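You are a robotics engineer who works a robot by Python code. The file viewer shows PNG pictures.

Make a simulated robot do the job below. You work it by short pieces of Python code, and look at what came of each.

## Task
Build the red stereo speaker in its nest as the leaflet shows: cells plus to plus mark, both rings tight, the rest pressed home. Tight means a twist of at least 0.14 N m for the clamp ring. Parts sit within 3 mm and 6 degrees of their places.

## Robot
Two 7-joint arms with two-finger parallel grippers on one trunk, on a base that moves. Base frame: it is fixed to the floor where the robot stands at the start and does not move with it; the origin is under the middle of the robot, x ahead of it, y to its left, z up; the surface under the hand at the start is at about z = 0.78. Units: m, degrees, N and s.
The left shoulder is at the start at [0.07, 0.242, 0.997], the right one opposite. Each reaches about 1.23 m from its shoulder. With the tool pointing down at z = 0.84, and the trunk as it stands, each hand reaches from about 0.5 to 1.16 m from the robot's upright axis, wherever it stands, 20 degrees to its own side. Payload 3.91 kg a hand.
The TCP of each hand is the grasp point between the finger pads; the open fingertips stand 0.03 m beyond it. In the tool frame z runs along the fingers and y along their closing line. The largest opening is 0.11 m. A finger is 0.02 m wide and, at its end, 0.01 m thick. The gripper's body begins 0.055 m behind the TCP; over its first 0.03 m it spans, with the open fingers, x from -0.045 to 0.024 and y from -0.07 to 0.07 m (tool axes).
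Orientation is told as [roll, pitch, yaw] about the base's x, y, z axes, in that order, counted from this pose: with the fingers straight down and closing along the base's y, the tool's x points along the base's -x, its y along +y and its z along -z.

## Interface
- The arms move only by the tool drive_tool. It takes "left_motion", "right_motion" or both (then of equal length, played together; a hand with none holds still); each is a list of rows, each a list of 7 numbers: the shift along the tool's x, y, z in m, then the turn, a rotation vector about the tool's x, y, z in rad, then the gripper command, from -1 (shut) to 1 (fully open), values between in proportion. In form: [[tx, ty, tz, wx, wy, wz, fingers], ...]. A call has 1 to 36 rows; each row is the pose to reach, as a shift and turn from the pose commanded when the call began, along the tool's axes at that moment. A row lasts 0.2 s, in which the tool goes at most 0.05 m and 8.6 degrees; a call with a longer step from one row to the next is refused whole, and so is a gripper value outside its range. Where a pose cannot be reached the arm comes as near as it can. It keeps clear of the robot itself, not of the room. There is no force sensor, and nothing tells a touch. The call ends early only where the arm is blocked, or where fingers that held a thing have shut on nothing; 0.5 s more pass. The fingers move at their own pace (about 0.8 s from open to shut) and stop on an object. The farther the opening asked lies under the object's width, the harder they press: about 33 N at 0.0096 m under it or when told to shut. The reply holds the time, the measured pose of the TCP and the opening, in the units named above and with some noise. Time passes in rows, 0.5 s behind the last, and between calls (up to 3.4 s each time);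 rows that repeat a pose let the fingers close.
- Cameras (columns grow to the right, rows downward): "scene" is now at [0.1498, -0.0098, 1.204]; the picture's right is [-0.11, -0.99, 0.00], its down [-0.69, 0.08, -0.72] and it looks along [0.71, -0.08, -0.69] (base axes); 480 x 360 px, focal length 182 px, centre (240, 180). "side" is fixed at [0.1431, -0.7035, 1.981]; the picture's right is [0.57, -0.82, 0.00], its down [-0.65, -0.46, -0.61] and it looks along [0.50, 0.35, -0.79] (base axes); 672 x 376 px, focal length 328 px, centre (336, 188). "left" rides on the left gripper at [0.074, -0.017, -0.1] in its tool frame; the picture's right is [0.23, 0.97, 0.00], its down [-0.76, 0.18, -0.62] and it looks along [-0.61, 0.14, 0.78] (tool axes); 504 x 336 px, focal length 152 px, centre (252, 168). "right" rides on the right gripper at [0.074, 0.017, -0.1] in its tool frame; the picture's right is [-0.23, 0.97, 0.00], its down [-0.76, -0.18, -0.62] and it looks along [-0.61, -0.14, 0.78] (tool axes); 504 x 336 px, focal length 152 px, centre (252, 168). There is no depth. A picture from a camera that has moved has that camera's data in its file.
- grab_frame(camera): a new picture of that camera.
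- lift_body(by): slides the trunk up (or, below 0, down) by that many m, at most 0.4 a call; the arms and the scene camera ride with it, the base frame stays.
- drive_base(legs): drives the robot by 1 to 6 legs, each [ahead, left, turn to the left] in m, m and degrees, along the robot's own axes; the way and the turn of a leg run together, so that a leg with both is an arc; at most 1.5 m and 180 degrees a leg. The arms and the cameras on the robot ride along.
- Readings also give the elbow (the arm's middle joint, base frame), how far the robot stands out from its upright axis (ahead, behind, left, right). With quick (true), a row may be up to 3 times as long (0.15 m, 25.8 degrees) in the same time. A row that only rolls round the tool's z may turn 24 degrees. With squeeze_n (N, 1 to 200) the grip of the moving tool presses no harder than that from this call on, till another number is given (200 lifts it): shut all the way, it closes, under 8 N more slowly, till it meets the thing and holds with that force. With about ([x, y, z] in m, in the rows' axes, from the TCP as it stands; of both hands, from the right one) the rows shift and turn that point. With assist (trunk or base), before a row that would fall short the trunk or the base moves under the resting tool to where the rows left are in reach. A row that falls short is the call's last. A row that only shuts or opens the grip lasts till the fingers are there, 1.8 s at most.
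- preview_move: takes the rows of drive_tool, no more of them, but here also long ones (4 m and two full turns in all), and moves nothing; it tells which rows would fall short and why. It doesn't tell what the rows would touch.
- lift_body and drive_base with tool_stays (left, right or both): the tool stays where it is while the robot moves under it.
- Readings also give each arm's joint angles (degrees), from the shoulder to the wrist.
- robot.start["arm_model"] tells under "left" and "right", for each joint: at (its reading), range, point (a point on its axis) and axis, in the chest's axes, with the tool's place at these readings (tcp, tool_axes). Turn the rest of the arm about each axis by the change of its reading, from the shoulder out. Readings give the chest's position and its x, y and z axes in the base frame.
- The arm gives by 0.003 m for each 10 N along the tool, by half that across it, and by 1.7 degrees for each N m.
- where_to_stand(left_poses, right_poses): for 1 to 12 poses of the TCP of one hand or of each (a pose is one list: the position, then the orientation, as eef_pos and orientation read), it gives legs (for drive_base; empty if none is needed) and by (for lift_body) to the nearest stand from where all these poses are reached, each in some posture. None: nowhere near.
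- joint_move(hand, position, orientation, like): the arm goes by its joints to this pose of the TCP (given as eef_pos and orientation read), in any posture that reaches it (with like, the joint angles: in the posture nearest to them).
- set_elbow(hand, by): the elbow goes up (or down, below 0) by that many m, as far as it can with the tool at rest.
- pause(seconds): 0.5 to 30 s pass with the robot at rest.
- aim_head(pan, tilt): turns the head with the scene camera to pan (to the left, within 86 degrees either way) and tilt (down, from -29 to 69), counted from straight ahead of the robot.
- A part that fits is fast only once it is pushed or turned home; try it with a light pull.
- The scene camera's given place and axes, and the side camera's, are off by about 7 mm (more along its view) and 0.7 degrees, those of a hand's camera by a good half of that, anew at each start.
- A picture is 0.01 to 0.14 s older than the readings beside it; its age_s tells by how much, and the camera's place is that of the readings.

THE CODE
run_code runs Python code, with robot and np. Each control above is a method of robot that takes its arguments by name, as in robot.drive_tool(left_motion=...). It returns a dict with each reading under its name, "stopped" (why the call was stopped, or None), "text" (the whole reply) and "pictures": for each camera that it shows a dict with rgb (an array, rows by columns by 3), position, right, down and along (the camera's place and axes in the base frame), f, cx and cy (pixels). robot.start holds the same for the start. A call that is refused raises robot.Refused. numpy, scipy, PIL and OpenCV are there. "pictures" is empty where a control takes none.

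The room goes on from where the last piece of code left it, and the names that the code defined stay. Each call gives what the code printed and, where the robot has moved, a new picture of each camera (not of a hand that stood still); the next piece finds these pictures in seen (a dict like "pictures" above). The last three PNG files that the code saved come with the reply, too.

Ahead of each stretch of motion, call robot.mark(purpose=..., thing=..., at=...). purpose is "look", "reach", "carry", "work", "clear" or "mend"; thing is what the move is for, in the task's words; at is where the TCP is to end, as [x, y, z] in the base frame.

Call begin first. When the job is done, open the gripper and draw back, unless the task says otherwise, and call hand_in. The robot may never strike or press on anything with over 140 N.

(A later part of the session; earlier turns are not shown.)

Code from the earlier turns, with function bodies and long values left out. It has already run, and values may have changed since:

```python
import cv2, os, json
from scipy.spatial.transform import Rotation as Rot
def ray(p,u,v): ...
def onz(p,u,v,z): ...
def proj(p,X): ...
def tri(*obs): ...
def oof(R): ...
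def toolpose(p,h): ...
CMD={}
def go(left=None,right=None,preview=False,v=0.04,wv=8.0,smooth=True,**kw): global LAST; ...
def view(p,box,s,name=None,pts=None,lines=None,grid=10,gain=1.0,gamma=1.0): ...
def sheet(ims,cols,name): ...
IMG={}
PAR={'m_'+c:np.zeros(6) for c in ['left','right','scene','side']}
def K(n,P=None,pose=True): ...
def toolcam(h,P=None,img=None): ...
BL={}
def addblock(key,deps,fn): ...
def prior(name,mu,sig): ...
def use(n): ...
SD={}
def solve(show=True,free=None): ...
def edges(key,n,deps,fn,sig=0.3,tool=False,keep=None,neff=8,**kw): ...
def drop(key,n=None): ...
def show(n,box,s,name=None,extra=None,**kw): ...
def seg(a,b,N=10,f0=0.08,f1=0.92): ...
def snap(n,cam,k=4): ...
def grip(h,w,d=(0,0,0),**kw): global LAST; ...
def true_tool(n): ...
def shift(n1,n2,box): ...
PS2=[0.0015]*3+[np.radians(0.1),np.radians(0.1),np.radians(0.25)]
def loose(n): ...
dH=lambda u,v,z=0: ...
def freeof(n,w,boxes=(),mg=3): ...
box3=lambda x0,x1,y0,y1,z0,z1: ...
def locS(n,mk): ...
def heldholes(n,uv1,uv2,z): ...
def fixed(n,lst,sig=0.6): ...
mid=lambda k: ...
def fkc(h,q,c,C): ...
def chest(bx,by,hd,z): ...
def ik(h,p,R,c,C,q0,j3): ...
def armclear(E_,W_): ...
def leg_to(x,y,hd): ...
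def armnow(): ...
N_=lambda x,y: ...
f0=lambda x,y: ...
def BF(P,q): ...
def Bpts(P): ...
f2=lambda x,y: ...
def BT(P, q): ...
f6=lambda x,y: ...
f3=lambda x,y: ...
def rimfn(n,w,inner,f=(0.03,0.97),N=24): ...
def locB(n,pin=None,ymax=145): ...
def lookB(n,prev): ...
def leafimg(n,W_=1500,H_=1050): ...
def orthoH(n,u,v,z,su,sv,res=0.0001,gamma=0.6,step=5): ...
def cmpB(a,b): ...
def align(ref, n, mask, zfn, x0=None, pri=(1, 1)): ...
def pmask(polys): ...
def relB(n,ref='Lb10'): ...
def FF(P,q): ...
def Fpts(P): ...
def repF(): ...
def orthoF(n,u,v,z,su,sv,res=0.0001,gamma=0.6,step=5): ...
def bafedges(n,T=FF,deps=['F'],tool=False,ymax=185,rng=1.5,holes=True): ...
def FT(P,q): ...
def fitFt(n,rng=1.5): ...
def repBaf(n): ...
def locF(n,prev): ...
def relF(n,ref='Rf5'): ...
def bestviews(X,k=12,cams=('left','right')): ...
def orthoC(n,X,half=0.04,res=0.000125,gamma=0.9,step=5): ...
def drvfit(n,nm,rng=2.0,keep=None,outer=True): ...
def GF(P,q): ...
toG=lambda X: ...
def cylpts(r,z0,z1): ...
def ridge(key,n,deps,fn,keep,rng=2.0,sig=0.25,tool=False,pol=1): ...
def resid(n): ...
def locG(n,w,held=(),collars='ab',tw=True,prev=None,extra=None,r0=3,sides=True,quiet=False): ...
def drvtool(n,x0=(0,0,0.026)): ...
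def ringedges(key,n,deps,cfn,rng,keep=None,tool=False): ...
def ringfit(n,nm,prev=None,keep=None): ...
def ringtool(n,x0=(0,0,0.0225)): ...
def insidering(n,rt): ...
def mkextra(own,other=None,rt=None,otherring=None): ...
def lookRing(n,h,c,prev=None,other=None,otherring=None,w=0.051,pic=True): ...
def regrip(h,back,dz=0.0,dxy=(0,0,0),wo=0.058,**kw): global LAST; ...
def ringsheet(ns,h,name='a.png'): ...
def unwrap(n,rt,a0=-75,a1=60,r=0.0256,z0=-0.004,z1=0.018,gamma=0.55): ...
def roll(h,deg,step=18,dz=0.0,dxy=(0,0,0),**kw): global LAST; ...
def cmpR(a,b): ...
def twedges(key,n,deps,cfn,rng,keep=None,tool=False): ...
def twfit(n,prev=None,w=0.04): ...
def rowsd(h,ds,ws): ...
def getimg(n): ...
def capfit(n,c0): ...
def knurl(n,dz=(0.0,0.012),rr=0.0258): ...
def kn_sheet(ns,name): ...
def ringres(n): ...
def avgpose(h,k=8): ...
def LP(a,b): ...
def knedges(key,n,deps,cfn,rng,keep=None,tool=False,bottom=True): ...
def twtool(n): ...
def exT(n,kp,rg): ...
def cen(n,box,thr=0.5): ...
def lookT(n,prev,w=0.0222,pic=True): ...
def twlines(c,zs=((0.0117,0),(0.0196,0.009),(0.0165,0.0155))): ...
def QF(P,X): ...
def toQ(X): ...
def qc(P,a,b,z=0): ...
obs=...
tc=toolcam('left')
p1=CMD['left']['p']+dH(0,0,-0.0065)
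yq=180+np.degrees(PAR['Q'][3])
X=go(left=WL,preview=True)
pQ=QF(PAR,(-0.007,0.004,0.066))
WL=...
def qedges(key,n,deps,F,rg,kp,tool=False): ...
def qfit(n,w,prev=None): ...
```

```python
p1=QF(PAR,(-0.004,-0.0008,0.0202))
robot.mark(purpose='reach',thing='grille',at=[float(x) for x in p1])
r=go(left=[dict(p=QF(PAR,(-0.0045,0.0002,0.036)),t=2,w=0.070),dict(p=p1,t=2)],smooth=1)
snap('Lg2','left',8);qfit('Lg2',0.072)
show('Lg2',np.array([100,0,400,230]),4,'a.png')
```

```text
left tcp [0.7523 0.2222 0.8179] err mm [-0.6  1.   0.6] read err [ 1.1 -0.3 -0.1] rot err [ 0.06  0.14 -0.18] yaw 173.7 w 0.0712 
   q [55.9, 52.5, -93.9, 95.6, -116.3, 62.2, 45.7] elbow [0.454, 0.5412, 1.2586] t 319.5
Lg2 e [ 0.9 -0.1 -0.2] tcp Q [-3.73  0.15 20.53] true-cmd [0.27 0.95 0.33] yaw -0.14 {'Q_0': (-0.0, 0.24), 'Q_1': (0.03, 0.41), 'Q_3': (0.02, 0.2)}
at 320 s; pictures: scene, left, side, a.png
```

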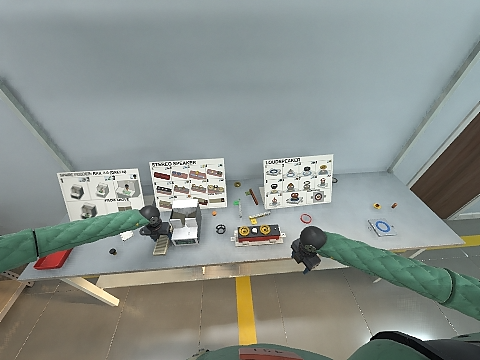

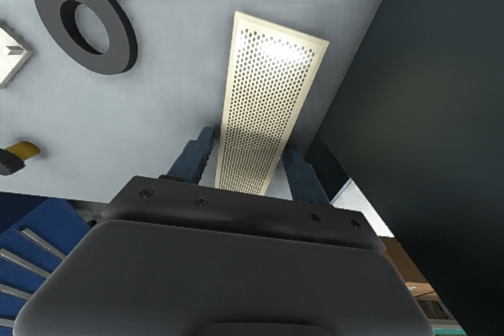

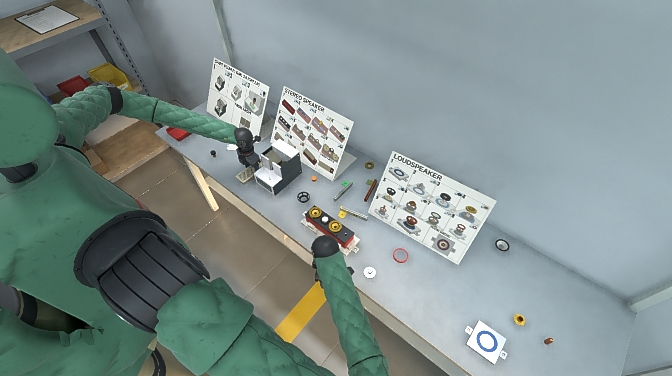

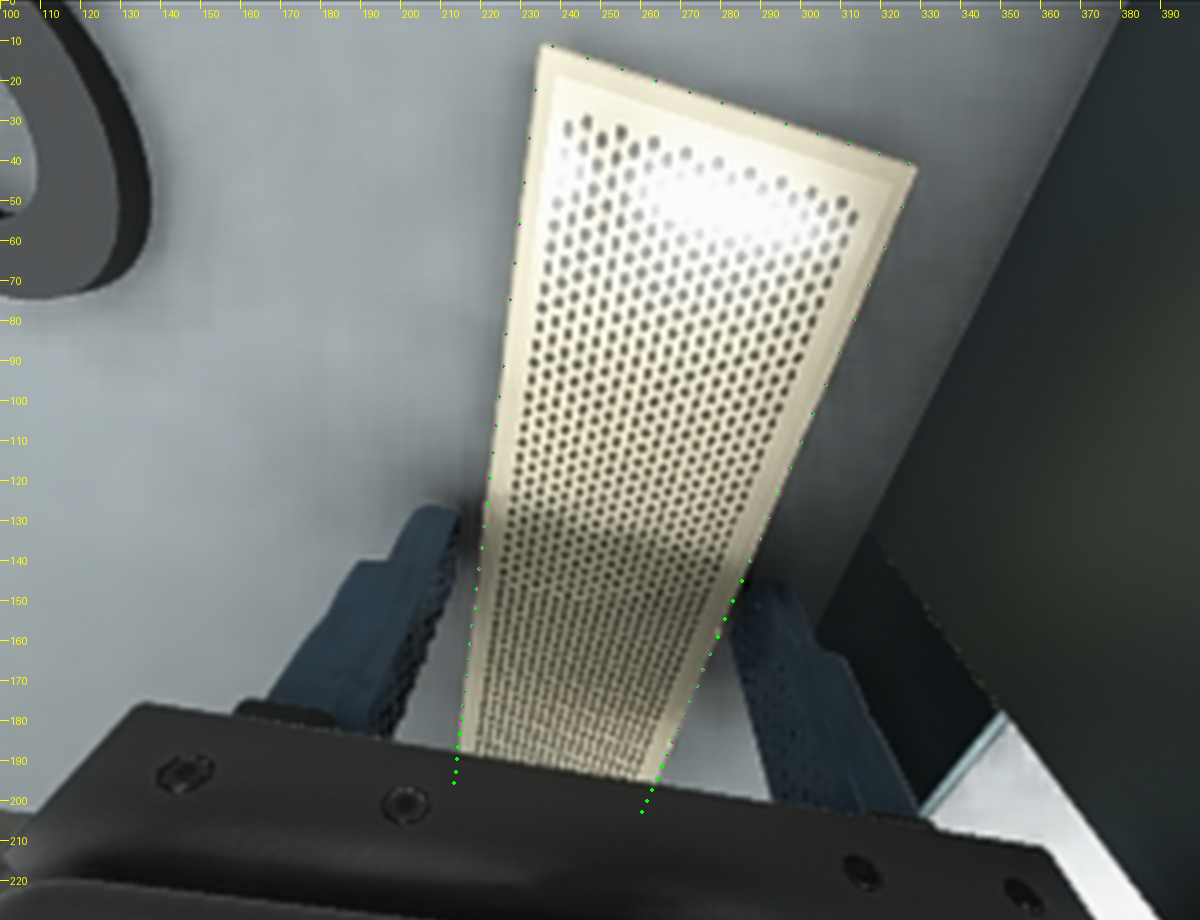

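```python
robot.mark(purpose='reach',thing='grille',at=[float(x) for x in CMD['left']['p']+[0,0,-0.0015]])
grip('left',0.0,d=(0,0,-0.0015))
snap('Lg3','left',8)
def QT(P,X):
    q=P['Qt'];return Rot.from_rotvec(q[3:]).apply(np.asarray(X,float).reshape(-1,3)).reshape(np.shape(X))+q[:3]
def qtool(n,x0=None,sg=[.002,.001,.002,.004,.02,.02]):
    if x0 is not None: PAR['Qt']=np.array(x0,float)
    prior('Qt',PAR['Qt'],sg);drop('Qt_');kp=freeof(n,0.059,(),mg=2)
    for rg in (3,2,1.2,1.2): qedges('Qt',n,['Qt'],QT,rg,kp,tool=True);solve(False,free=['Qt'])
    print(n,'grille top centre in tool',np.round(PAR['Qt'][:3]*1000,2),np.round(np.degrees(PAR['Qt'][3:]),2),'+-',np.round(SD['Qt'][:3]*1000,2),np.round(np.degrees(SD['Qt'][3:]),2),{k:v for k,v in resid(n).items() if k.startswith('Qt')})
qtool('Lg2',[0.0037,0,0.0205,0,0,0],[.002,.001,.002,.003,.003,.02]);qtool('Lg3',[0.0037,0,0.019,0,0,0],[.002,.001,.002,.003,.003,.02])
UQ=-0.0216
pG=GF(PAR,(UQ-PAR['Qt'][0],0,PAR['Qt'][2]+0.0157+0.020));print(pG)
WL=[dict(d=QF(PAR,(-0.003,0.004,0.04))-PAR['Q'][:3],v=0.03),dict(p=QF(PAR,(-0.025,0.008,0.16))),dict(p=(0.715,0.16,1.0),yaw=168),dict(p=(0.705,-0.04,0.995),yaw=122),dict(p=(pG[0],pG[1]+0.03,0.94),yaw=89),dict(p=pG+[0,0,0.015],yaw=86.1),dict(p=pG,t=1.2)]
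X=go(left=WL,preview=True);print(np.round(X['left'][:,[0,1,2,3,6]],3))
```

```text
left tcp [0.7524 0.2212 0.8166] err mm [-0.5  0.   0.8] read err [ 0.   0.8 -1. ] rot err [-0.01  0.21 -0.12] yaw 173.7 w 0.0589 
   q [55.8, 52.4, -93.9, 95.4, -116.3, 62.1, 45.6] elbow [0.4553, 0.5453, 1.2566] t 320.5
Lg2 grille top centre in tool [ 3.77  0.14 20.4 ] [-0.01 -0.04 -0.12] +- [0.06 0.09 0.28] [0.17 0.16 0.08] {'Qt_0': (-0.0, 0.27), 'Qt_1': (-0.01, 0.19), 'Qt_3': (-0.03, 0.45)}
Lg3 grille top centre in tool [ 3.86  0.12 19.11] [-0.01 -0.04 -0.14] +- [0.05 0.09 0.27] [0.17 0.16 0.08] {'Qt_0': (-0.0, 0.3), 'Qt_1': (-0.01, 0.39), 'Qt_3': (-0.03, 0.3)}
[ 0.6984 -0.2492  0.8984]
21 rows: every row is in reach
[[  0.752   0.222   0.823 173.735   0.   ]
 [  0.75    0.224   0.846 173.735   0.   ]
 [  0.746   0.227   0.88  173.735   0.   ]
 [  0.74    0.23    0.919 173.732   0.   ]
 [  0.732   0.223   0.952 173.02    0.   ]
 [  0.725   0.199   0.977 171.071   0.   ]
 [  0.718   0.165   0.993 167.443   0.   ]
 [  0.714   0.131   0.999 161.36    0.   ]
 [  0.712   0.097   0.998 153.536   0.   ]
 [  0.71    0.063   0.998 145.647   0.   ]
 [  0.708   0.029   0.997 137.758   0.   ]
 [  0.707  -0.006   0.996 129.87    0.   ]
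 [  0.705  -0.041   0.992 122.233   0.   ]
 [  0.704  -0.078   0.983 115.043   0.   ]
 [  0.702  -0.115   0.972 108.103   0.   ]
 [  0.701  -0.153   0.96  101.163   0.   ]
 [  0.7    -0.191   0.948  94.316   0.   ]
 [  0.699  -0.225   0.932  88.994   0.   ]
 [  0.698  -0.244   0.913  86.565   0.   ]
 [  0.698  -0.249   0.902  86.1     0.   ]
 [  0.698  -0.249   0.898  86.1     0.   ]]
at 321 s; pictures: scene, left, side
```

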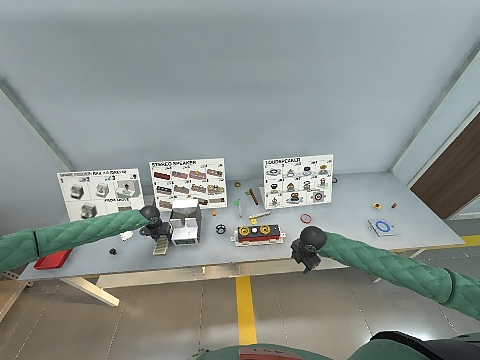

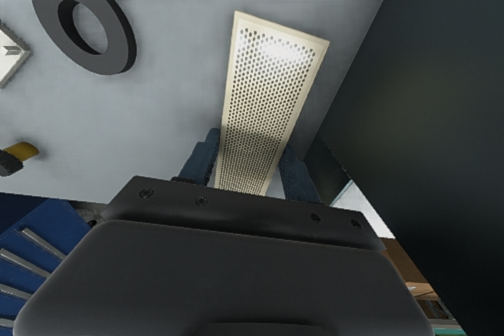

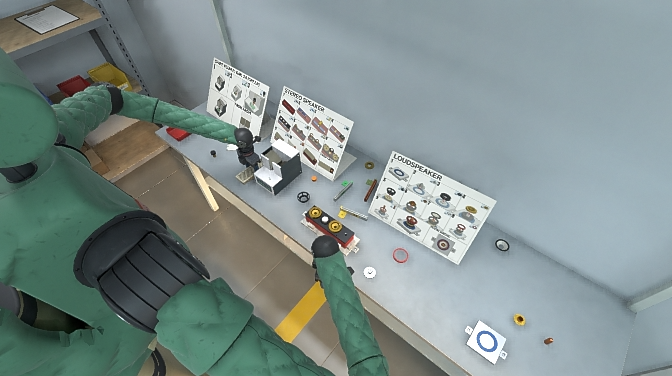

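```python
robot.mark(purpose='carry',thing='grille',at=[float(x) for x in pG])
r=go(left=WL)
snap('Lg4','left',8);snap('Rp8','right',8)
qtool('Lg4',None,[.002,.001,.001,.003,.005,.02])
view(K('Lg4'),np.array([0,0,504,230]),3.8,'a.png',gamma=0.7,grid=20,lines=[GF(PAR,[(-.1068,-.03,0),(.1068,-.03,0),(.1068,.03,0),(-.1068,.03,0)])])
view(K('Rp8'),np.array([20,110,170,260]),7,'b.png',gamma=0.6)
```

```text
left tcp [ 0.6984 -0.2492  0.8988] err mm [-0.   0.   0.4] read err [ 0.6 -1.   1.3] rot err [-0.31  0.21  0.24] yaw 86.1 w 0.0589 
   q [66.2, 14.3, -101.8, 93.9, -115.4, 74.5, -6.7] elbow [0.6356, 0.2275, 1.2377] t 325.0
Lg4 grille top centre in tool [ 4.24  0.34 19.85] [-0.01 -0.14 -0.14] +- [0.06 0.09 0.28] [0.17 0.23 0.08] {'Qt_0': (-0.0, 0.25), 'Qt_1': (0.02, 0.32), 'Qt_3': (0.02, 0.51)}
at 325 s; pictures: scene, left, side, a.png, b.png
```

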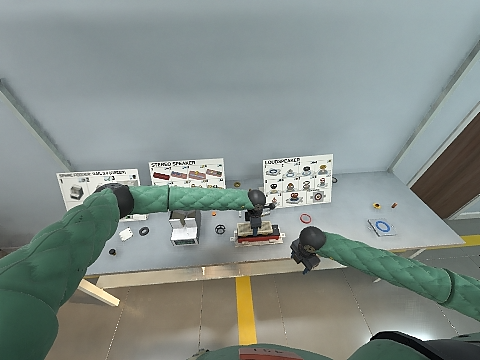

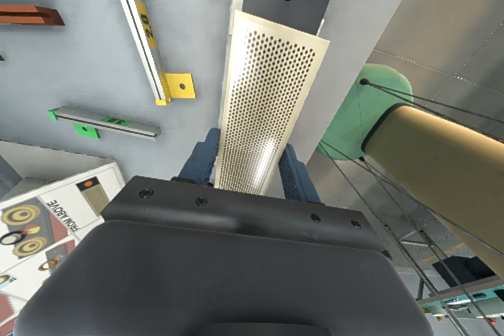

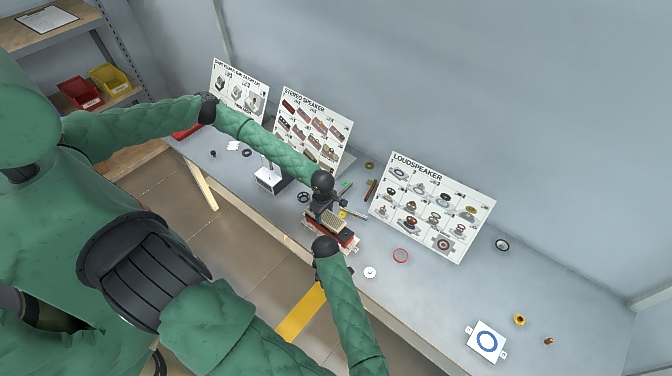

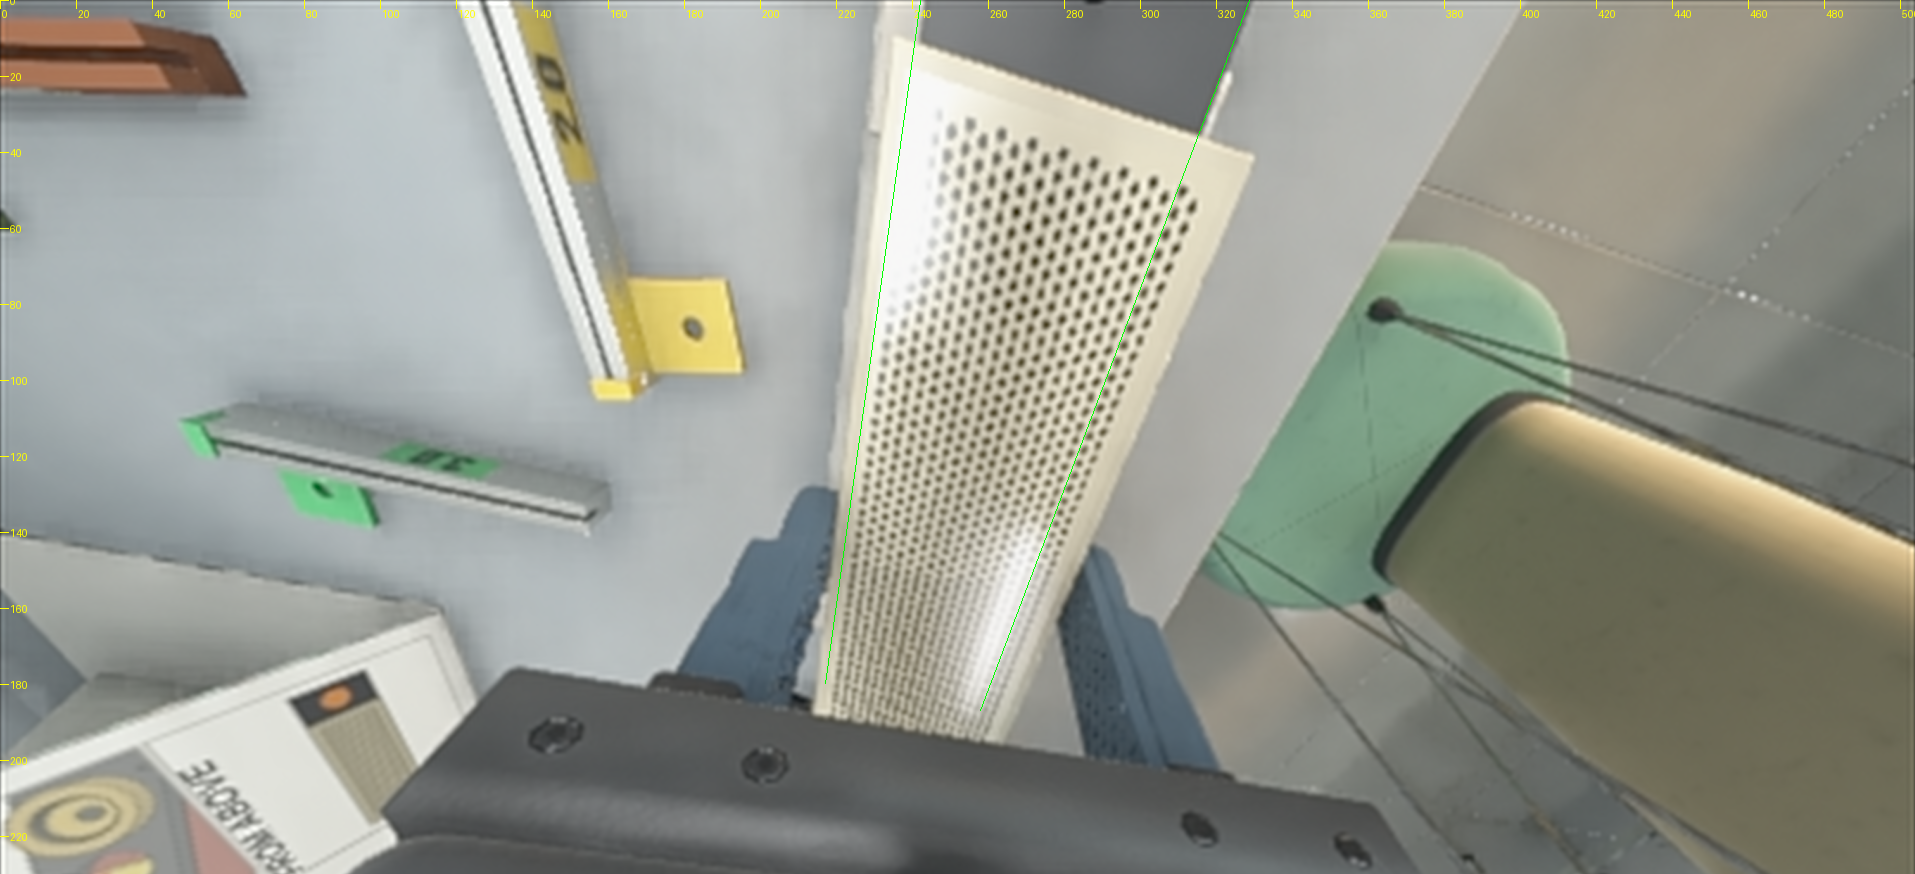

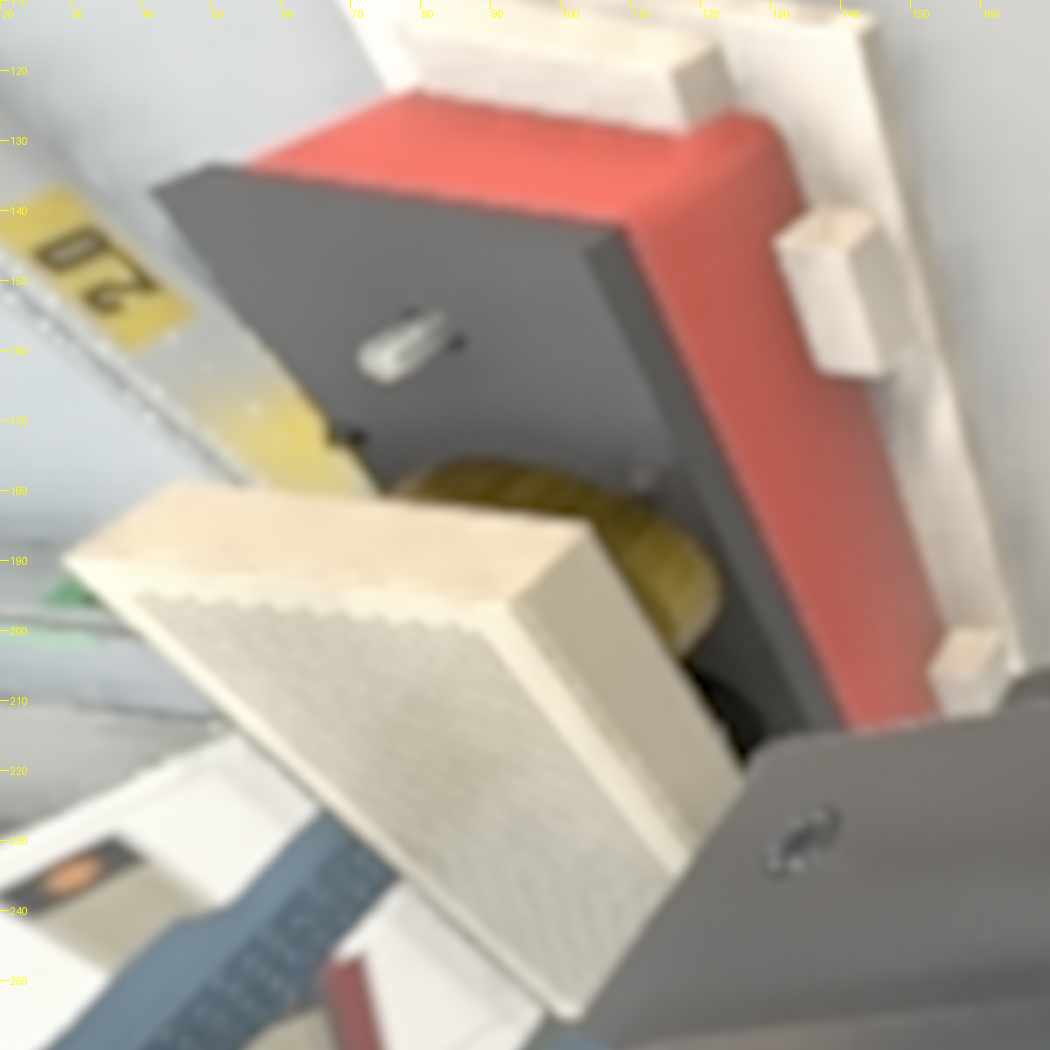

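```python
print(PS2)
sheet([view(K(n),np.array([230,0,340,60]),9,gamma=0.7) for n in ['Lt4','Lg4']],1,'a.png')
mT=pmask([[(0,0),(205,0),(205,160),(120,160),(110,150),(0,135)]])
print('Lg4 from Lt4',align('Lt4','Lg4',mT,0.785,x0=[0,3,4]),'Lt5 from Lt4',align('Lt4','Lt5',mT,0.785,x0=[0,-1,-15.7]))
print(np.round(toG(true_tool('Lt4')[0])*1000,2),oof(true_tool('Lt4')[1]),np.round(toG(true_tool('Lt5')[0])*1000,2),oof(true_tool('Lt5')[1]),np.degrees(PAR['H'][3:]),PAR['G'])
for a,b in [('Rp1','Rp2'),('Rp1','Rp7'),('Rp1','Rp8')]: print(b,'ring',shift(a,b,(85,185,115,203)),'shaft',shift(a,b,(68,152,90,168)),'cornerL',shift(a,b,(40,130,56,142)),'cornerR',shift(a,b,(100,136,116,150)),'nest',shift(a,b,(88,86,116,110)),shift(a,b,(136,140,150,165)),'rail',shift(a,b,(15,135,40,165)))
```

```text
[0.0015, 0.0015, 0.0015, np.float64(0.0017453292519943296), np.float64(0.0017453292519943296), np.float64(0.004363323129985824)]
Lg4 from Lt4 (array([-1.5336,  0.1069,  7.1025]), array([-0.3259,  0.0939,  0.7296])) Lt5 from Lt4 (array([  0.8717,  -0.5705, -14.6911]), array([-0.0799,  0.1418, -0.1057]))
[-21.4    0.49  50.85] [-0.0219 -0.1088 85.9484] [-20.22  -0.04  35.13] [-0.0668  0.0738 85.9398] [-3.9165] [ 0.6967 -0.2746  0.8436 -0.0684]
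Rp2 ring (0.25, -0.43, 0.99) shaft (0.4, -0.61, 0.99) cornerL (0.36, -0.44, 1.0) cornerR (0.11, -0.3, 1.0) nest (0.41, -0.09, 0.97) (0.13, -0.26, 0.99) rail (0.24, -0.33, 0.99)
Rp7 ring (-0.49, -0.82, 0.97) shaft (-0.82, -1.36, 0.98) cornerL (-1.03, -1.18, 1.0) cornerR (-0.94, -1.28, 1.0) nest (0.27, -0.81, 0.93) (0.07, -0.6, 0.97) rail (0.0, -0.79, 0.99)
Rp8 ring ('far', np.float64(-3.4), np.float64(4.0)) shaft (-0.58, -0.96, 0.99) cornerL (-0.79, -0.89, 1.0) cornerR (-0.83, -1.04, 1.0) nest (0.36, -0.51, 0.94) (0.12, -0.57, 0.98) rail (0.26, -0.61, 0.99)
at 325 s; pictures: a.png
```

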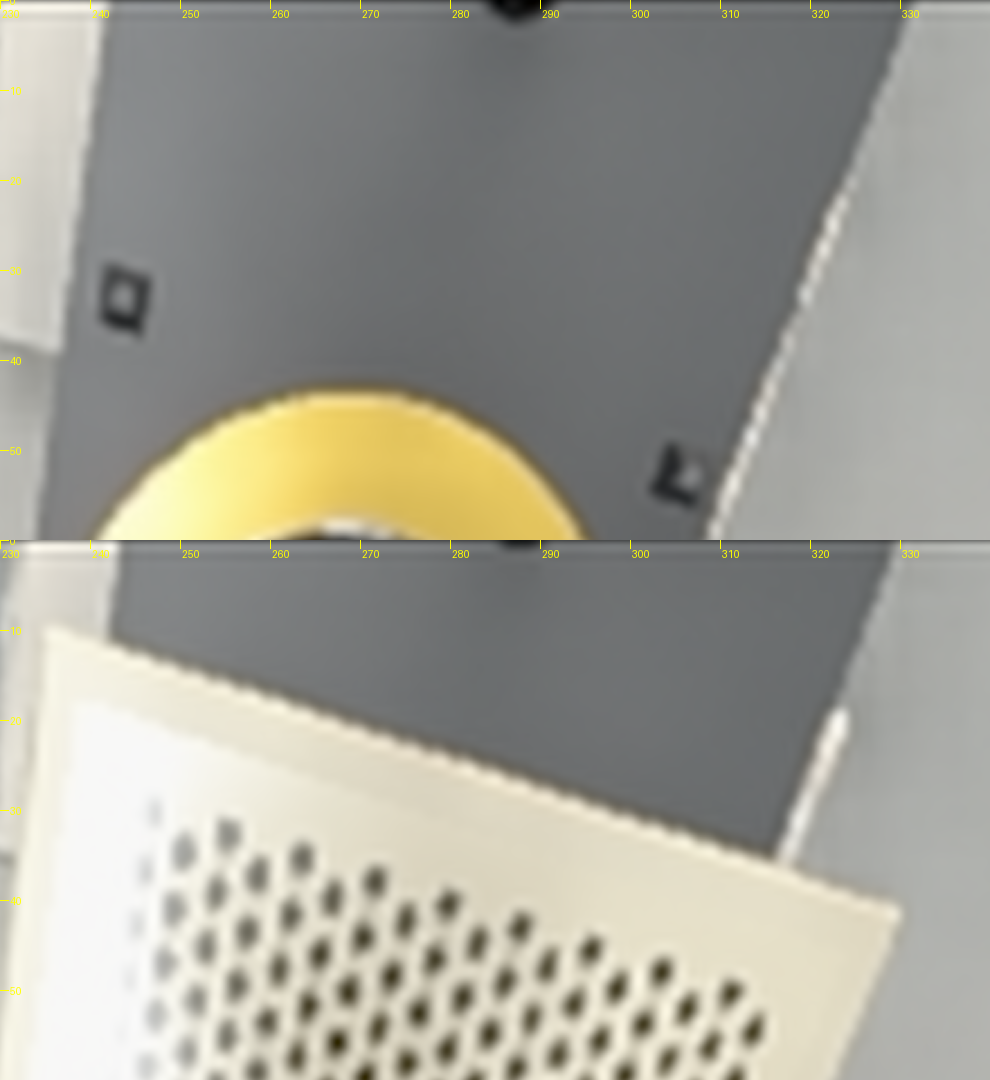

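```python
PAR['Qh']=np.array([0.0157,0.006]);prior('Qh',[0.0157,0.006],[0.0005,0.001])
def ttool(n,P):
    h=IMG[n]['cam'];t,R=toolpose(IMG[n],h);e=P['e_'+n];Q=Rot.from_rotvec(e[3:]).as_matrix();c=np.array(IMG[n]['position']);return c+e[:3]+Q@(t-c),Q@R
def fitGR(nl,nr,prevl=None,prevr=None,strip=True,bottom=True,rgs=(3,2,1.5,1.2)):
    loose(nl);loose(nr);qt=PAR['Qt'].copy()
    for n_,p_ in((nl,prevl),(nr,prevr)):
        if p_: PAR['e_'+n_]=PAR['e_'+p_].copy()
    def QW(P,X):
        t,R=ttool(nl,P);return QT({'Qt':qt},X)@R.T+t
    kp=freeof(nr,0.0646,(),mg=3);a,b=PAR['Qd'];A,B=0.1068,0.030
    def notq(m):
        M=np.zeros((672,1008),np.uint8);cv2.fillConvexPoly(M,cv2.convexHull((proj(K(nr),QW(PAR,[[x,y,z] for x in(-a,a) for y in(-b,b) for z in(0,0.0157)]))*2).astype(np.int32)),1);M=cv2.dilate(M,np.ones((9,9),np.uint8))
        return kp(m)&(M[np.clip((m[:,1]*2).astype(int),0,671),np.clip((m[:,0]*2).astype(int),0,1007)]==0)
    def notf(m):
        t,R=ttool(nl,PAR);M=np.zeros((672,1008),np.uint8);cv2.fillConvexPoly(M,cv2.convexHull((proj(K(nr),np.array([[x,y,z] for x in(-.01,.01) for y in(.029,.045) for z in(0.03,-0.03)])@R.T+t)*2).astype(np.int32)),1);M=cv2.dilate(M,np.ones((7,7),np.uint8))
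        return kp(m)&(M[np.clip((m[:,1]*2).astype(int),0,671),np.clip((m[:,0]*2).astype(int),0,1007)]==0)
    L=(.3,.6,.1)
    for rg in rgs:
        E=lambda k,f,keep=notq,deps=['Qh'],**kw:edges('J_'+k,nr,deps,f,rng=rg,keep=keep,**kw)
        E('be',lambda P:GF(P,seg((A,-B,-P['Qh'][1]),(A,B,-P['Qh'][1]),14)),wts=(1,0,0),minc=8)
        E('bs',lambda P:GF(P,seg((A,-B,-P['Qh'][1]),(0,-B,-P['Qh'][1]),20)),wts=(1,-.5,-.5),minc=8)
        E('ts',lambda P:GF(P,seg((A,-B,0),(0.0,-B,0),20)),wts=L,minc=3)
        E('tf',lambda P:GF(P,seg((A,B,0),(0.062,B,0),14)),wts=L,minc=8)
        E('tv',lambda P:GF(P,seg((A,B,0),(A,B,-P['Qh'][1]),3,.25,.75)),wts=L,minc=8)
        E('tv2',lambda P:GF(P,seg((A,-B,0),(A,-B,-P['Qh'][1]),3,.25,.75)),wts=L,minc=5)
        D=['Qh','e_'+nl];h=lambda P:P['Qh'][0]
        if bottom:
            E('qe',lambda P:QW(P,seg((a,-b,h(P)),(a,b,h(P)),14)),notf,D,wts=L,minc=12)
            E('qs',lambda P:QW(P,seg((a,b,h(P)),(0,b,h(P)),16)),notf,D,wts=L,minc=12)
        E('qte',lambda P:QW(P,seg((a,-b,0),(a,b,0),14)),notf,D,wts=L,minc=4,sig=0.6)
        E('qts',lambda P:QW(P,seg((a,b,0),(0,b,0),16)),notf,D,wts=L,minc=8)
        E('qtf',lambda P:QW(P,seg((a,-b,0),(-a,-b,0),30,.03,.97)),notf,D,wts=(1,0.3,-.8),minc=8)
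        E('qv',lambda P:QW(P,seg((a,b,0),(a,b,h(P)),5,.2,.8)),notf,D,wts=L,minc=8)
        E('qv2',lambda P:QW(P,seg((a,-b,0),(a,-b,h(P)),5,.2,.8)),notf,D,wts=(1,0.3,-.8),minc=8)
        if strip:
            kl=freeof(nl,0.059,[QT({'Qt':qt},[[x,y,0] for x in(-a,a) for y in(-b,b)])],mg=1)
            for s in(1,-1): edges('J_s%d'%s,nl,[],lambda P,s=s:GF(P,seg((0.06,s*B,0),(0.1,s*B,0),24)),wts=L,rng=rg,keep=kl,minc=15,neff=3)
        solve(False,free=['e_'+nl,'e_'+nr,'Qh'])
    t,R=true_tool(nl);print(nl,'e',np.round(PAR['e_'+nl][:3]*1000,1),np.round(np.degrees(PAR['e_'+nl][3:]),2),nr,np.round(PAR['e_'+nr][:3]*1000,1),np.round(np.degrees(PAR['e_'+nr][3:]),2),'sd',np.round(SD['e_'+nl][:3]*1000,2),np.round(np.degrees(SD['e_'+nl][3:]),2),PAR['Qh']*1000);print(resid(nr),{k:v for k,v in resid(nl).items() if k[0]=='J'})
    print('tcp G',np.round(toG(t)*1000,2),'true-cmd',np.round((toG(t)-toG(CMD['left']['p']))*1000,2))
    print('grille bottom: centre-UQ',np.round((toG(QW(PAR,(0,0,PAR['Qh'][0])))-[UQ,0,0])*1000,2),'knob end',np.round(toG(QW(PAR,(a,0,PAR['Qh'][0])))*1000,2),'far end',np.round(toG(QW(PAR,(-a,0,PAR['Qh'][0])))*1000,2))
    show(nr,np.array([20,120,170,265]),7,'b.png',gamma=0.7)
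fitGR('Lg4','Rp8')
for n in ['Lt4','Lg4']: print(n,np.round(getimg(n).mean(2)[0:5,283:293]),proj(K(n),GF(PAR,(0.0817,0,0))))
```

```text
Lg4 e [ 0.7 -1.2  1.2] [-0.02  0.01  0.16] Rp8 [-0.5 -1.8 -2. ] [-0.11 -0.02  0.11] sd [0.26 0.27 0.18] [0.08 0.08 0.16] [16.9642  9.2096]
{'J_be': (0.23, 0.22), 'J_bs': (0.05, 0.12), 'J_ts': (0.09, 0.32), 'J_tf': (-0.01, 1.13), 'J_tv': (0.73, 0.27), 'J_tv2': (-0.02, 0.0), 'J_qe': (-0.2, 0.68), 'J_qs': (-0.03, 0.55), 'J_qte': (-0.46, 0.34), 'J_qv': (0.53, 0.16), 'J_qv2': (0.09, 0.21), 'J_qts': (0.35, 0.23), 'J_qtf': (0.07, 0.42)} {'J_s1': (-0.89, 0.15), 'J_s-1': (0.38, 0.13)}
tcp G [-24.19   0.55  56.42] true-cmd [1.28 0.55 1.6 ]
grille bottom: centre-UQ [ 1.85  0.11 19.63] knob end [65.    0.93 19.94] far end [-104.51   -0.72   19.32]
Lt4 [[62. 26.  3.  8.  7.  1.  2. 12. 44. 74.]
 [75. 55. 30. 13.  9. 14. 24. 48. 79. 82.]
 [76. 74. 65. 47. 39. 49. 61. 75. 81. 80.]
 [75. 73. 73. 72. 71. 72. 74. 76. 77. 79.]
 [73. 72. 72. 72. 71. 72. 73. 75. 77. 78.]] [285.5627   3.3325]
Lg4 [[76. 73. 52. 27. 22. 23. 33. 57. 76. 79.]
 [75. 76. 74. 68. 69. 69. 75. 77. 78. 78.]
 [75. 74. 74. 73. 74. 74. 75. 77. 78. 78.]
 [75. 74. 73. 72. 72. 72. 72. 76. 77. 78.]
 [75. 73. 74. 73. 72. 73. 74. 76. 77. 78.]] [286.3412   1.0839]
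at 325 s; pictures: b.png
```

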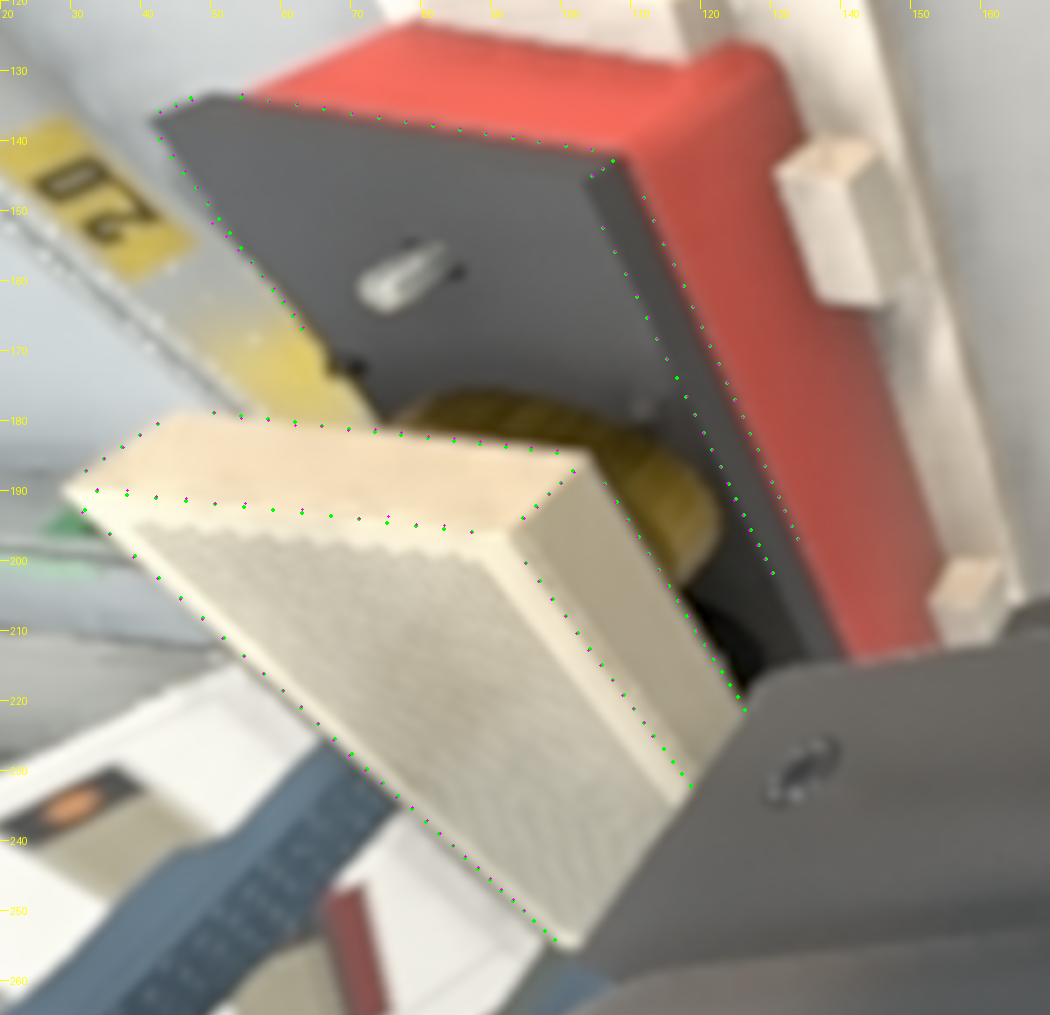

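```python
for n,uvs in [('Lt4',[(243.9,33.2),(305.4,52.7)])]:
    for uv in uvs: print(n,np.round(toG(onz(K(n),*uv,0.8436+0.002))*1000,2))
print('hole edge',np.round(toG(onz(K('Lt4'),287.3,2.5,0.8436))*1000,2),np.round(toG(onz(K('Lg4'),287.9,0.75,0.8436))*1000,2))
def edgex(n,y,x0,x1):
    r=getimg(n).mean(2)[y,x0:x1];r=(r/255)**2.2;lo,hi=r[:2].mean(),r[-2:].mean();f=(r-lo)/(hi-lo);return x1-f.sum()
for n in ['Lt4','Lg4']:
    for y in (3,7):
        c=int(round(proj(K(n),GF(PAR,(0.073,0.03,0)))[0]));xl=edgex(n,y,c-5,c+7);c=328;xr=edgex(n,y,c-6,c+6)
        print(n,y,round(xl,2),round(xr,2),np.round(toG(onz(K(n),xl,y+.5,0.8436))*1000,2),np.round(toG(onz(K(n),xr,y+.5,0.8436))*1000,2))
```

```text
Lt4 [59.69 25.06  2.01]
Lt4 [ 59.52 -25.06   2.01]
hole edge [82.35 -1.03  0.01] [82.12 -1.03  0.01]
Lt4 3 241.26 330.46 [74.55 30.01  0.01] [ 88.79 -30.44   0.01]
Lt4 7 240.77 329.08 [72.56 29.99  0.01] [ 86.83 -30.54   0.01]
Lg4 3 242.77 328.85 [73.01 30.24  0.01] [ 87.97 -30.42   0.01]
Lg4 7 242.33 327.17 [70.95 30.14  0.01] [ 85.87 -30.31   0.01]
at 325 s; pictures: none, as the robot has not moved
```

```python
UQ=-0.0208
p1=CMD['left']['p']+dH(-0.001,-0.0002,-0.0125)
robot.mark(purpose='carry',thing='grille',at=[float(x) for x in p1])
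r=go(left=[dict(d=dH(-0.001,-0.0002,-0.003),yaw=85.55,rp=(0.2,-0.1),t=1.3),dict(p=p1,t=2.5)],smooth=0.7)
snap('Lg5','left',8);snap('Rp9','right',8)
qtool('Lg5',None,[.002,.001,.001,.003,.005,.02])
fitGR('Lg5','Rp9','Lg4','Rp8')
def stripv(n):
    for y in (3,7):
        o=[]
        for s,u in((1,0.072),(-1,0.085)):
            P_=proj(K(n),GF(PAR,[(u_,s*0.03,0) for u_ in (0.1,0.05)]));c=int(round(np.interp(y,P_[:,1],P_[:,0])));x=edgex(n,y,c-5,c+6);o.append(toG(onz(K(n),x,y+.5,0.8436))[1]*1000)
        print(n,y,np.round(o,2),round(np.mean(o),2))
stripv('Lg5')
```

```text
left tcp [ 0.6993 -0.2477  0.8871] err mm [1.  0.5 1.2] read err [ 0.5 -1.   0.5] rot err [-0.16  0.02  0.04] yaw 85.5 w 0.0589 
   q [65.6, 14.0, -102.5, 93.0, -116.1, 73.9, -7.5] elbow [0.6316, 0.2273, 1.2344] t 326.7
Lg5 grille top centre in tool [ 4.23  0.27 19.75] [-0.01 -0.13 -0.11] +- [0.06 0.09 0.29] [0.17 0.23 0.08] {'Qt_0': (-0.0, 0.29), 'Qt_1': (-0.0, 0.32), 'Qt_3': (-0.01, 0.38)}
Lg5 e [-0.5 -1.7 -0. ] [ 0.01  0.02 -0.01] Rp9 [-0.6  0.  -0.9] [-0.11 -0.05  0.22] sd [0.24 0.27 0.16] [0.09 0.09 0.16] [17.1266  9.2594]
{'J_be': (0.1, 0.21), 'J_bs': (-0.04, 0.12), 'J_ts': (0.23, 0.48), 'J_tf': (-0.19, 0.79), 'J_tv': (0.73, 0.0), 'J_tv2': (-0.61, 1.26), 'J_qs': (-0.32, 0.25), 'J_qte': (-0.27, 0.31), 'J_qts': (0.59, 0.41), 'J_qtf': (0.18, 0.48), 'J_qv': (0.62, 0.16), 'J_qv2': (0.63, 0.33), 'J_qe': (-0.45, 0.2)} {'J_s1': (-1.15, 0.5), 'J_s-1': (0.36, 0.2)}
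tcp G [-25.31   0.39  43.53] true-cmd [1.15 0.59 1.22]
grille bottom: centre-UQ [-0.36  0.12  6.65] knob end [63.6  -0.46  6.38] far end [-105.91    0.7     6.91]
Lg5 3 [ 30.13 -30.6 ] -0.23
Lg5 7 [ 30.21 -30.51] -0.15
at 327 s; pictures: scene, left, side, b.png
```

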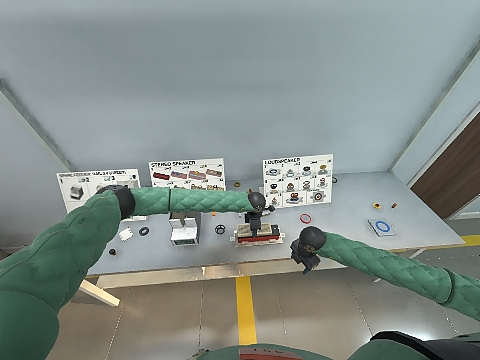

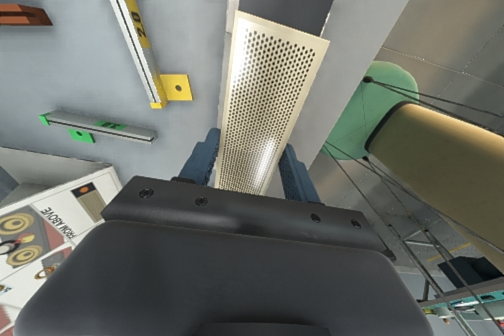

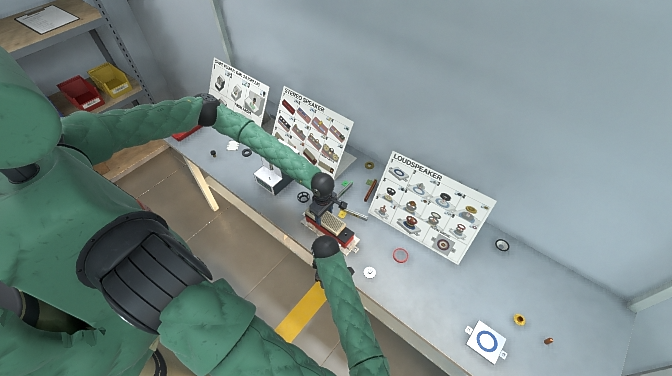

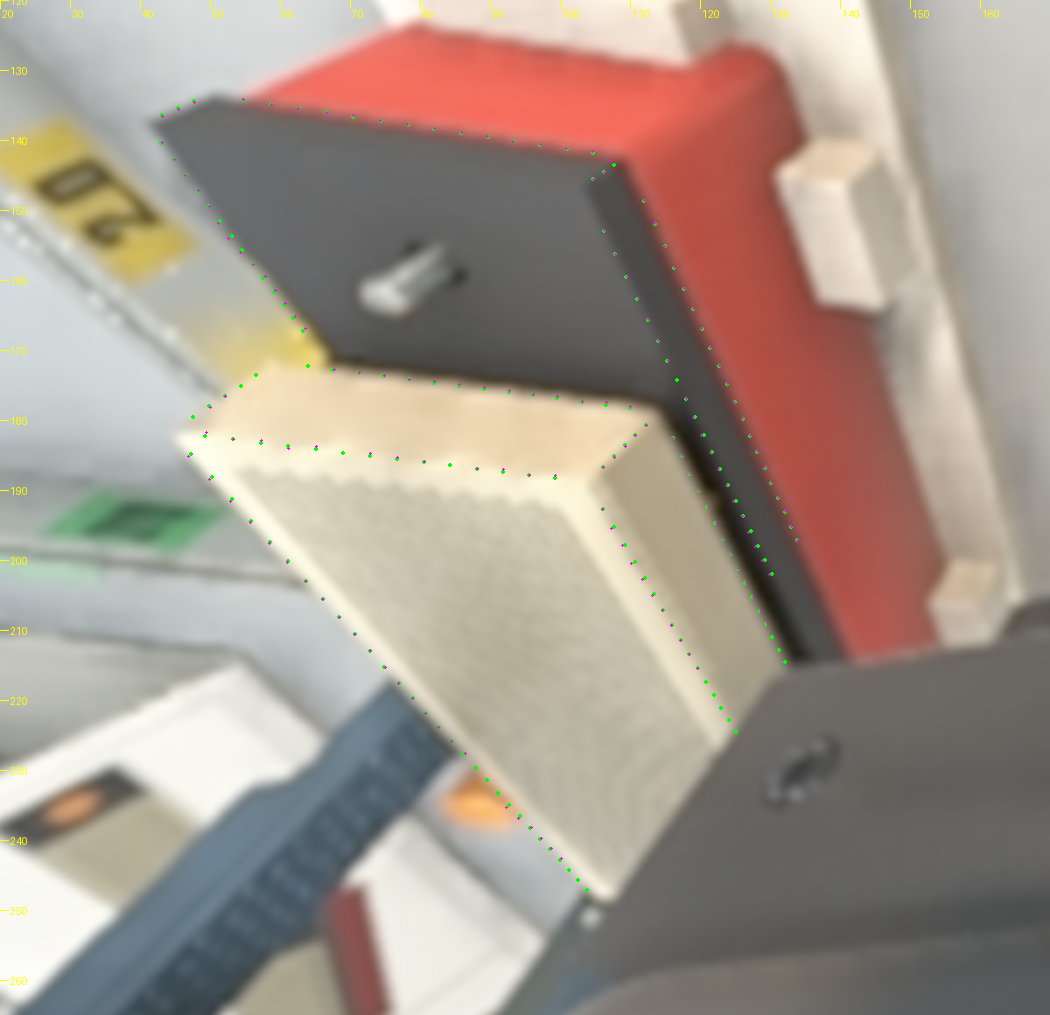

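```python
p1=CMD['left']['p']+dH(0.0002,-0.0002,-0.008)
robot.mark(purpose='carry',thing='grille',at=[float(x) for x in p1])
r=go(left=[dict(d=dH(0.0002,-0.0002,-0.0015),yaw=85.8,t=1),dict(p=p1,t=2.5)],smooth=0.5)
snap('Lg6','left',8);snap('Rp10','right',8)
qtool('Lg6',None,[.002,.001,.001,.003,.005,.02])
fitGR('Lg6','Rp10','Lg5','Rp9');stripv('Lg6')
```

```text
left tcp [ 0.6986 -0.2499  0.8791] err mm [ 0.6 -1.5  1.2] read err [ 0.  -1.1  1.3] rot err [-0.09  0.08 -0.1 ] yaw 85.8 w 0.0589 
   q [65.2, 13.8, -102.6, 92.4, -116.4, 73.6, -7.5] elbow [0.6314, 0.2223, 1.2309] t 327.7
Lg6 grille top centre in tool [ 4.23  0.29 19.82] [-0.01 -0.09 -0.15] +- [0.06 0.09 0.29] [0.17 0.23 0.08] {'Qt_0': (-0.0, 0.24), 'Qt_1': (0.01, 0.33), 'Qt_3': (0.0, 0.39)}
Lg6 e [0.  0.4 1.6] [0.03 0.04 0.07] Rp10 [-0.7  0.  -0.7] [-0.07  0.    0.13] sd [0.24 0.28 0.15] [0.09 0.09 0.17] [17.1605  9.2424]
{'J_be': (0.09, 0.21), 'J_bs': (0.15, 0.11), 'J_ts': (-0.42, 0.18), 'J_tf': (-0.01, 0.5), 'J_tv': (0.31, 0.16), 'J_tv2': (-0.18, 0.16), 'J_qe': (-0.39, 0.22), 'J_qs': (0.09, 0.24), 'J_qte': (-0.48, 0.47), 'J_qts': (0.37, 0.31), 'J_qtf': (0.15, 0.43), 'J_qv': (0.39, 0.27), 'J_qv2': (1.77, 0.83)} {'J_s1': (-1.42, 0.33), 'J_s-1': (0.36, 0.22)}
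tcp G [-25.19   0.09  37.21] true-cmd [1.07 0.49 2.9 ]
grille bottom: centre-UQ [-0.28 -0.25  0.22] knob end [63.67 -0.5  -0.13] far end [-105.84   -0.01    0.57]
Lg6 3 [ 30.14 -30.18] -0.02
Lg6 7 [ 30.24 -30.25] -0.0
at 328 s; pictures: scene, left, side, b.png
```

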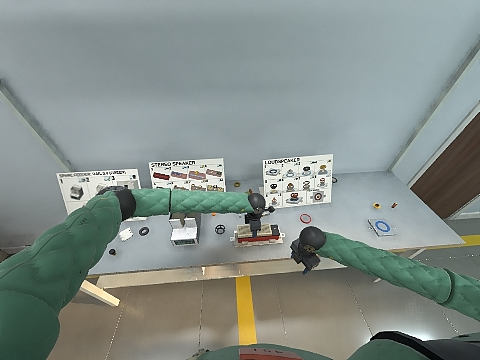

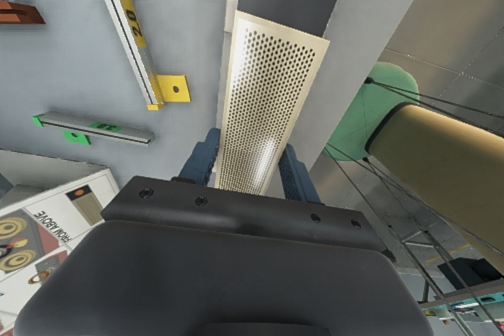

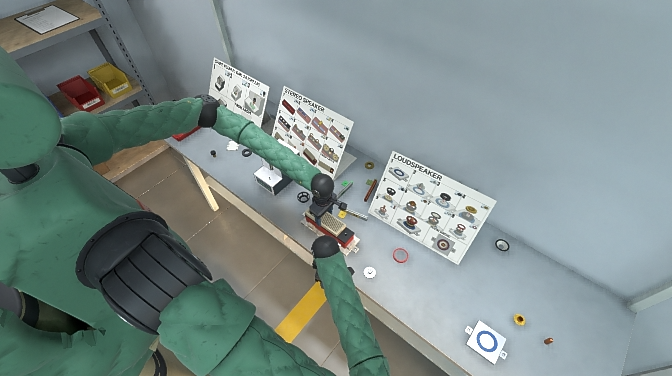

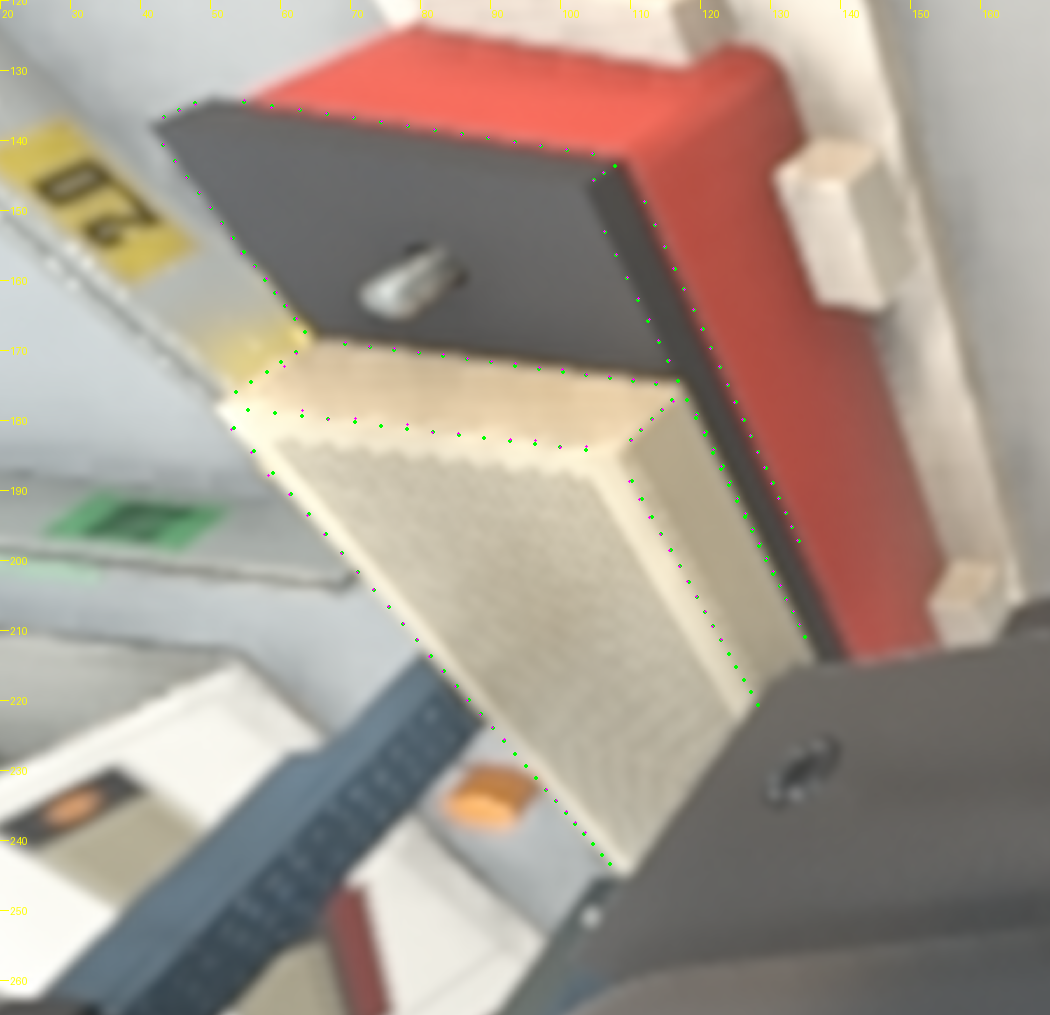

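```python
p1=CMD['left']['p']+dH(0,0,-0.010)
robot.mark(purpose='work',thing='grille',at=[float(x) for x in p1])
r=go(left=[dict(p=p1,t=4)],smooth=1)
snap('Lg7','left',8);snap('Rp11','right',8)
qtool('Lg7',None,[.002,.001,.002,.003,.005,.02])
def rel(a,b): print(a,b,'grille corner',shift(a,b,(100,178,118,192)),'far',shift(a,b,(100,234,116,248)),'left corner',shift(a,b,(48,174,62,186)),'baffle',shift(a,b,(40,130,56,142)),shift(a,b,(100,136,116,150)),'shaft',shift(a,b,(68,152,90,167)),'nest',shift(a,b,(88,86,116,110)),shift(a,b,(136,140,150,165)),'knob',shift(a,b,(80,230,93,240)))
rel('Rp10','Rp11')
sheet([view(K(n),np.array([30,120,170,260]),6.5,gamma=0.7) for n in ['Rp10','Rp11']],2,'a.png')
```

```text
left tcp [ 0.6988 -0.2498  0.879 ] err mm [ 0.7 -1.4 11.1] read err [ 0.2 -1.1 11.2] rot err [-0.15  0.2  -0.11] yaw 85.8 w 0.0589 
   q [65.1, 13.7, -102.6, 91.9, -116.1, 73.5, -7.9] elbow [0.6263, 0.2263, 1.2291] t 328.8
Lg7 grille top centre in tool [ 4.24  0.28 19.74] [-0.02 -0.08 -0.14] +- [0.06 0.09 0.29] [0.17 0.23 0.08] {'Qt_0': (-0.0, 0.14), 'Qt_1': (0.0, 0.4), 'Qt_3': (-0.01, 0.41)}
Rp10 Rp11 grille corner (-0.42, -0.48, 0.98) far (-0.07, -0.12, 1.0) left corner (-0.61, -0.7, 0.96) baffle (-0.7, -0.69, 1.0) (-0.65, -0.58, 1.0) shaft (-0.82, -0.64, 0.97) nest (-0.42, -0.42, 0.95) (-0.38, -0.31, 0.98) knob (-0.22, -0.32, 0.98)
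at 329 s; pictures: scene, side, a.png
```

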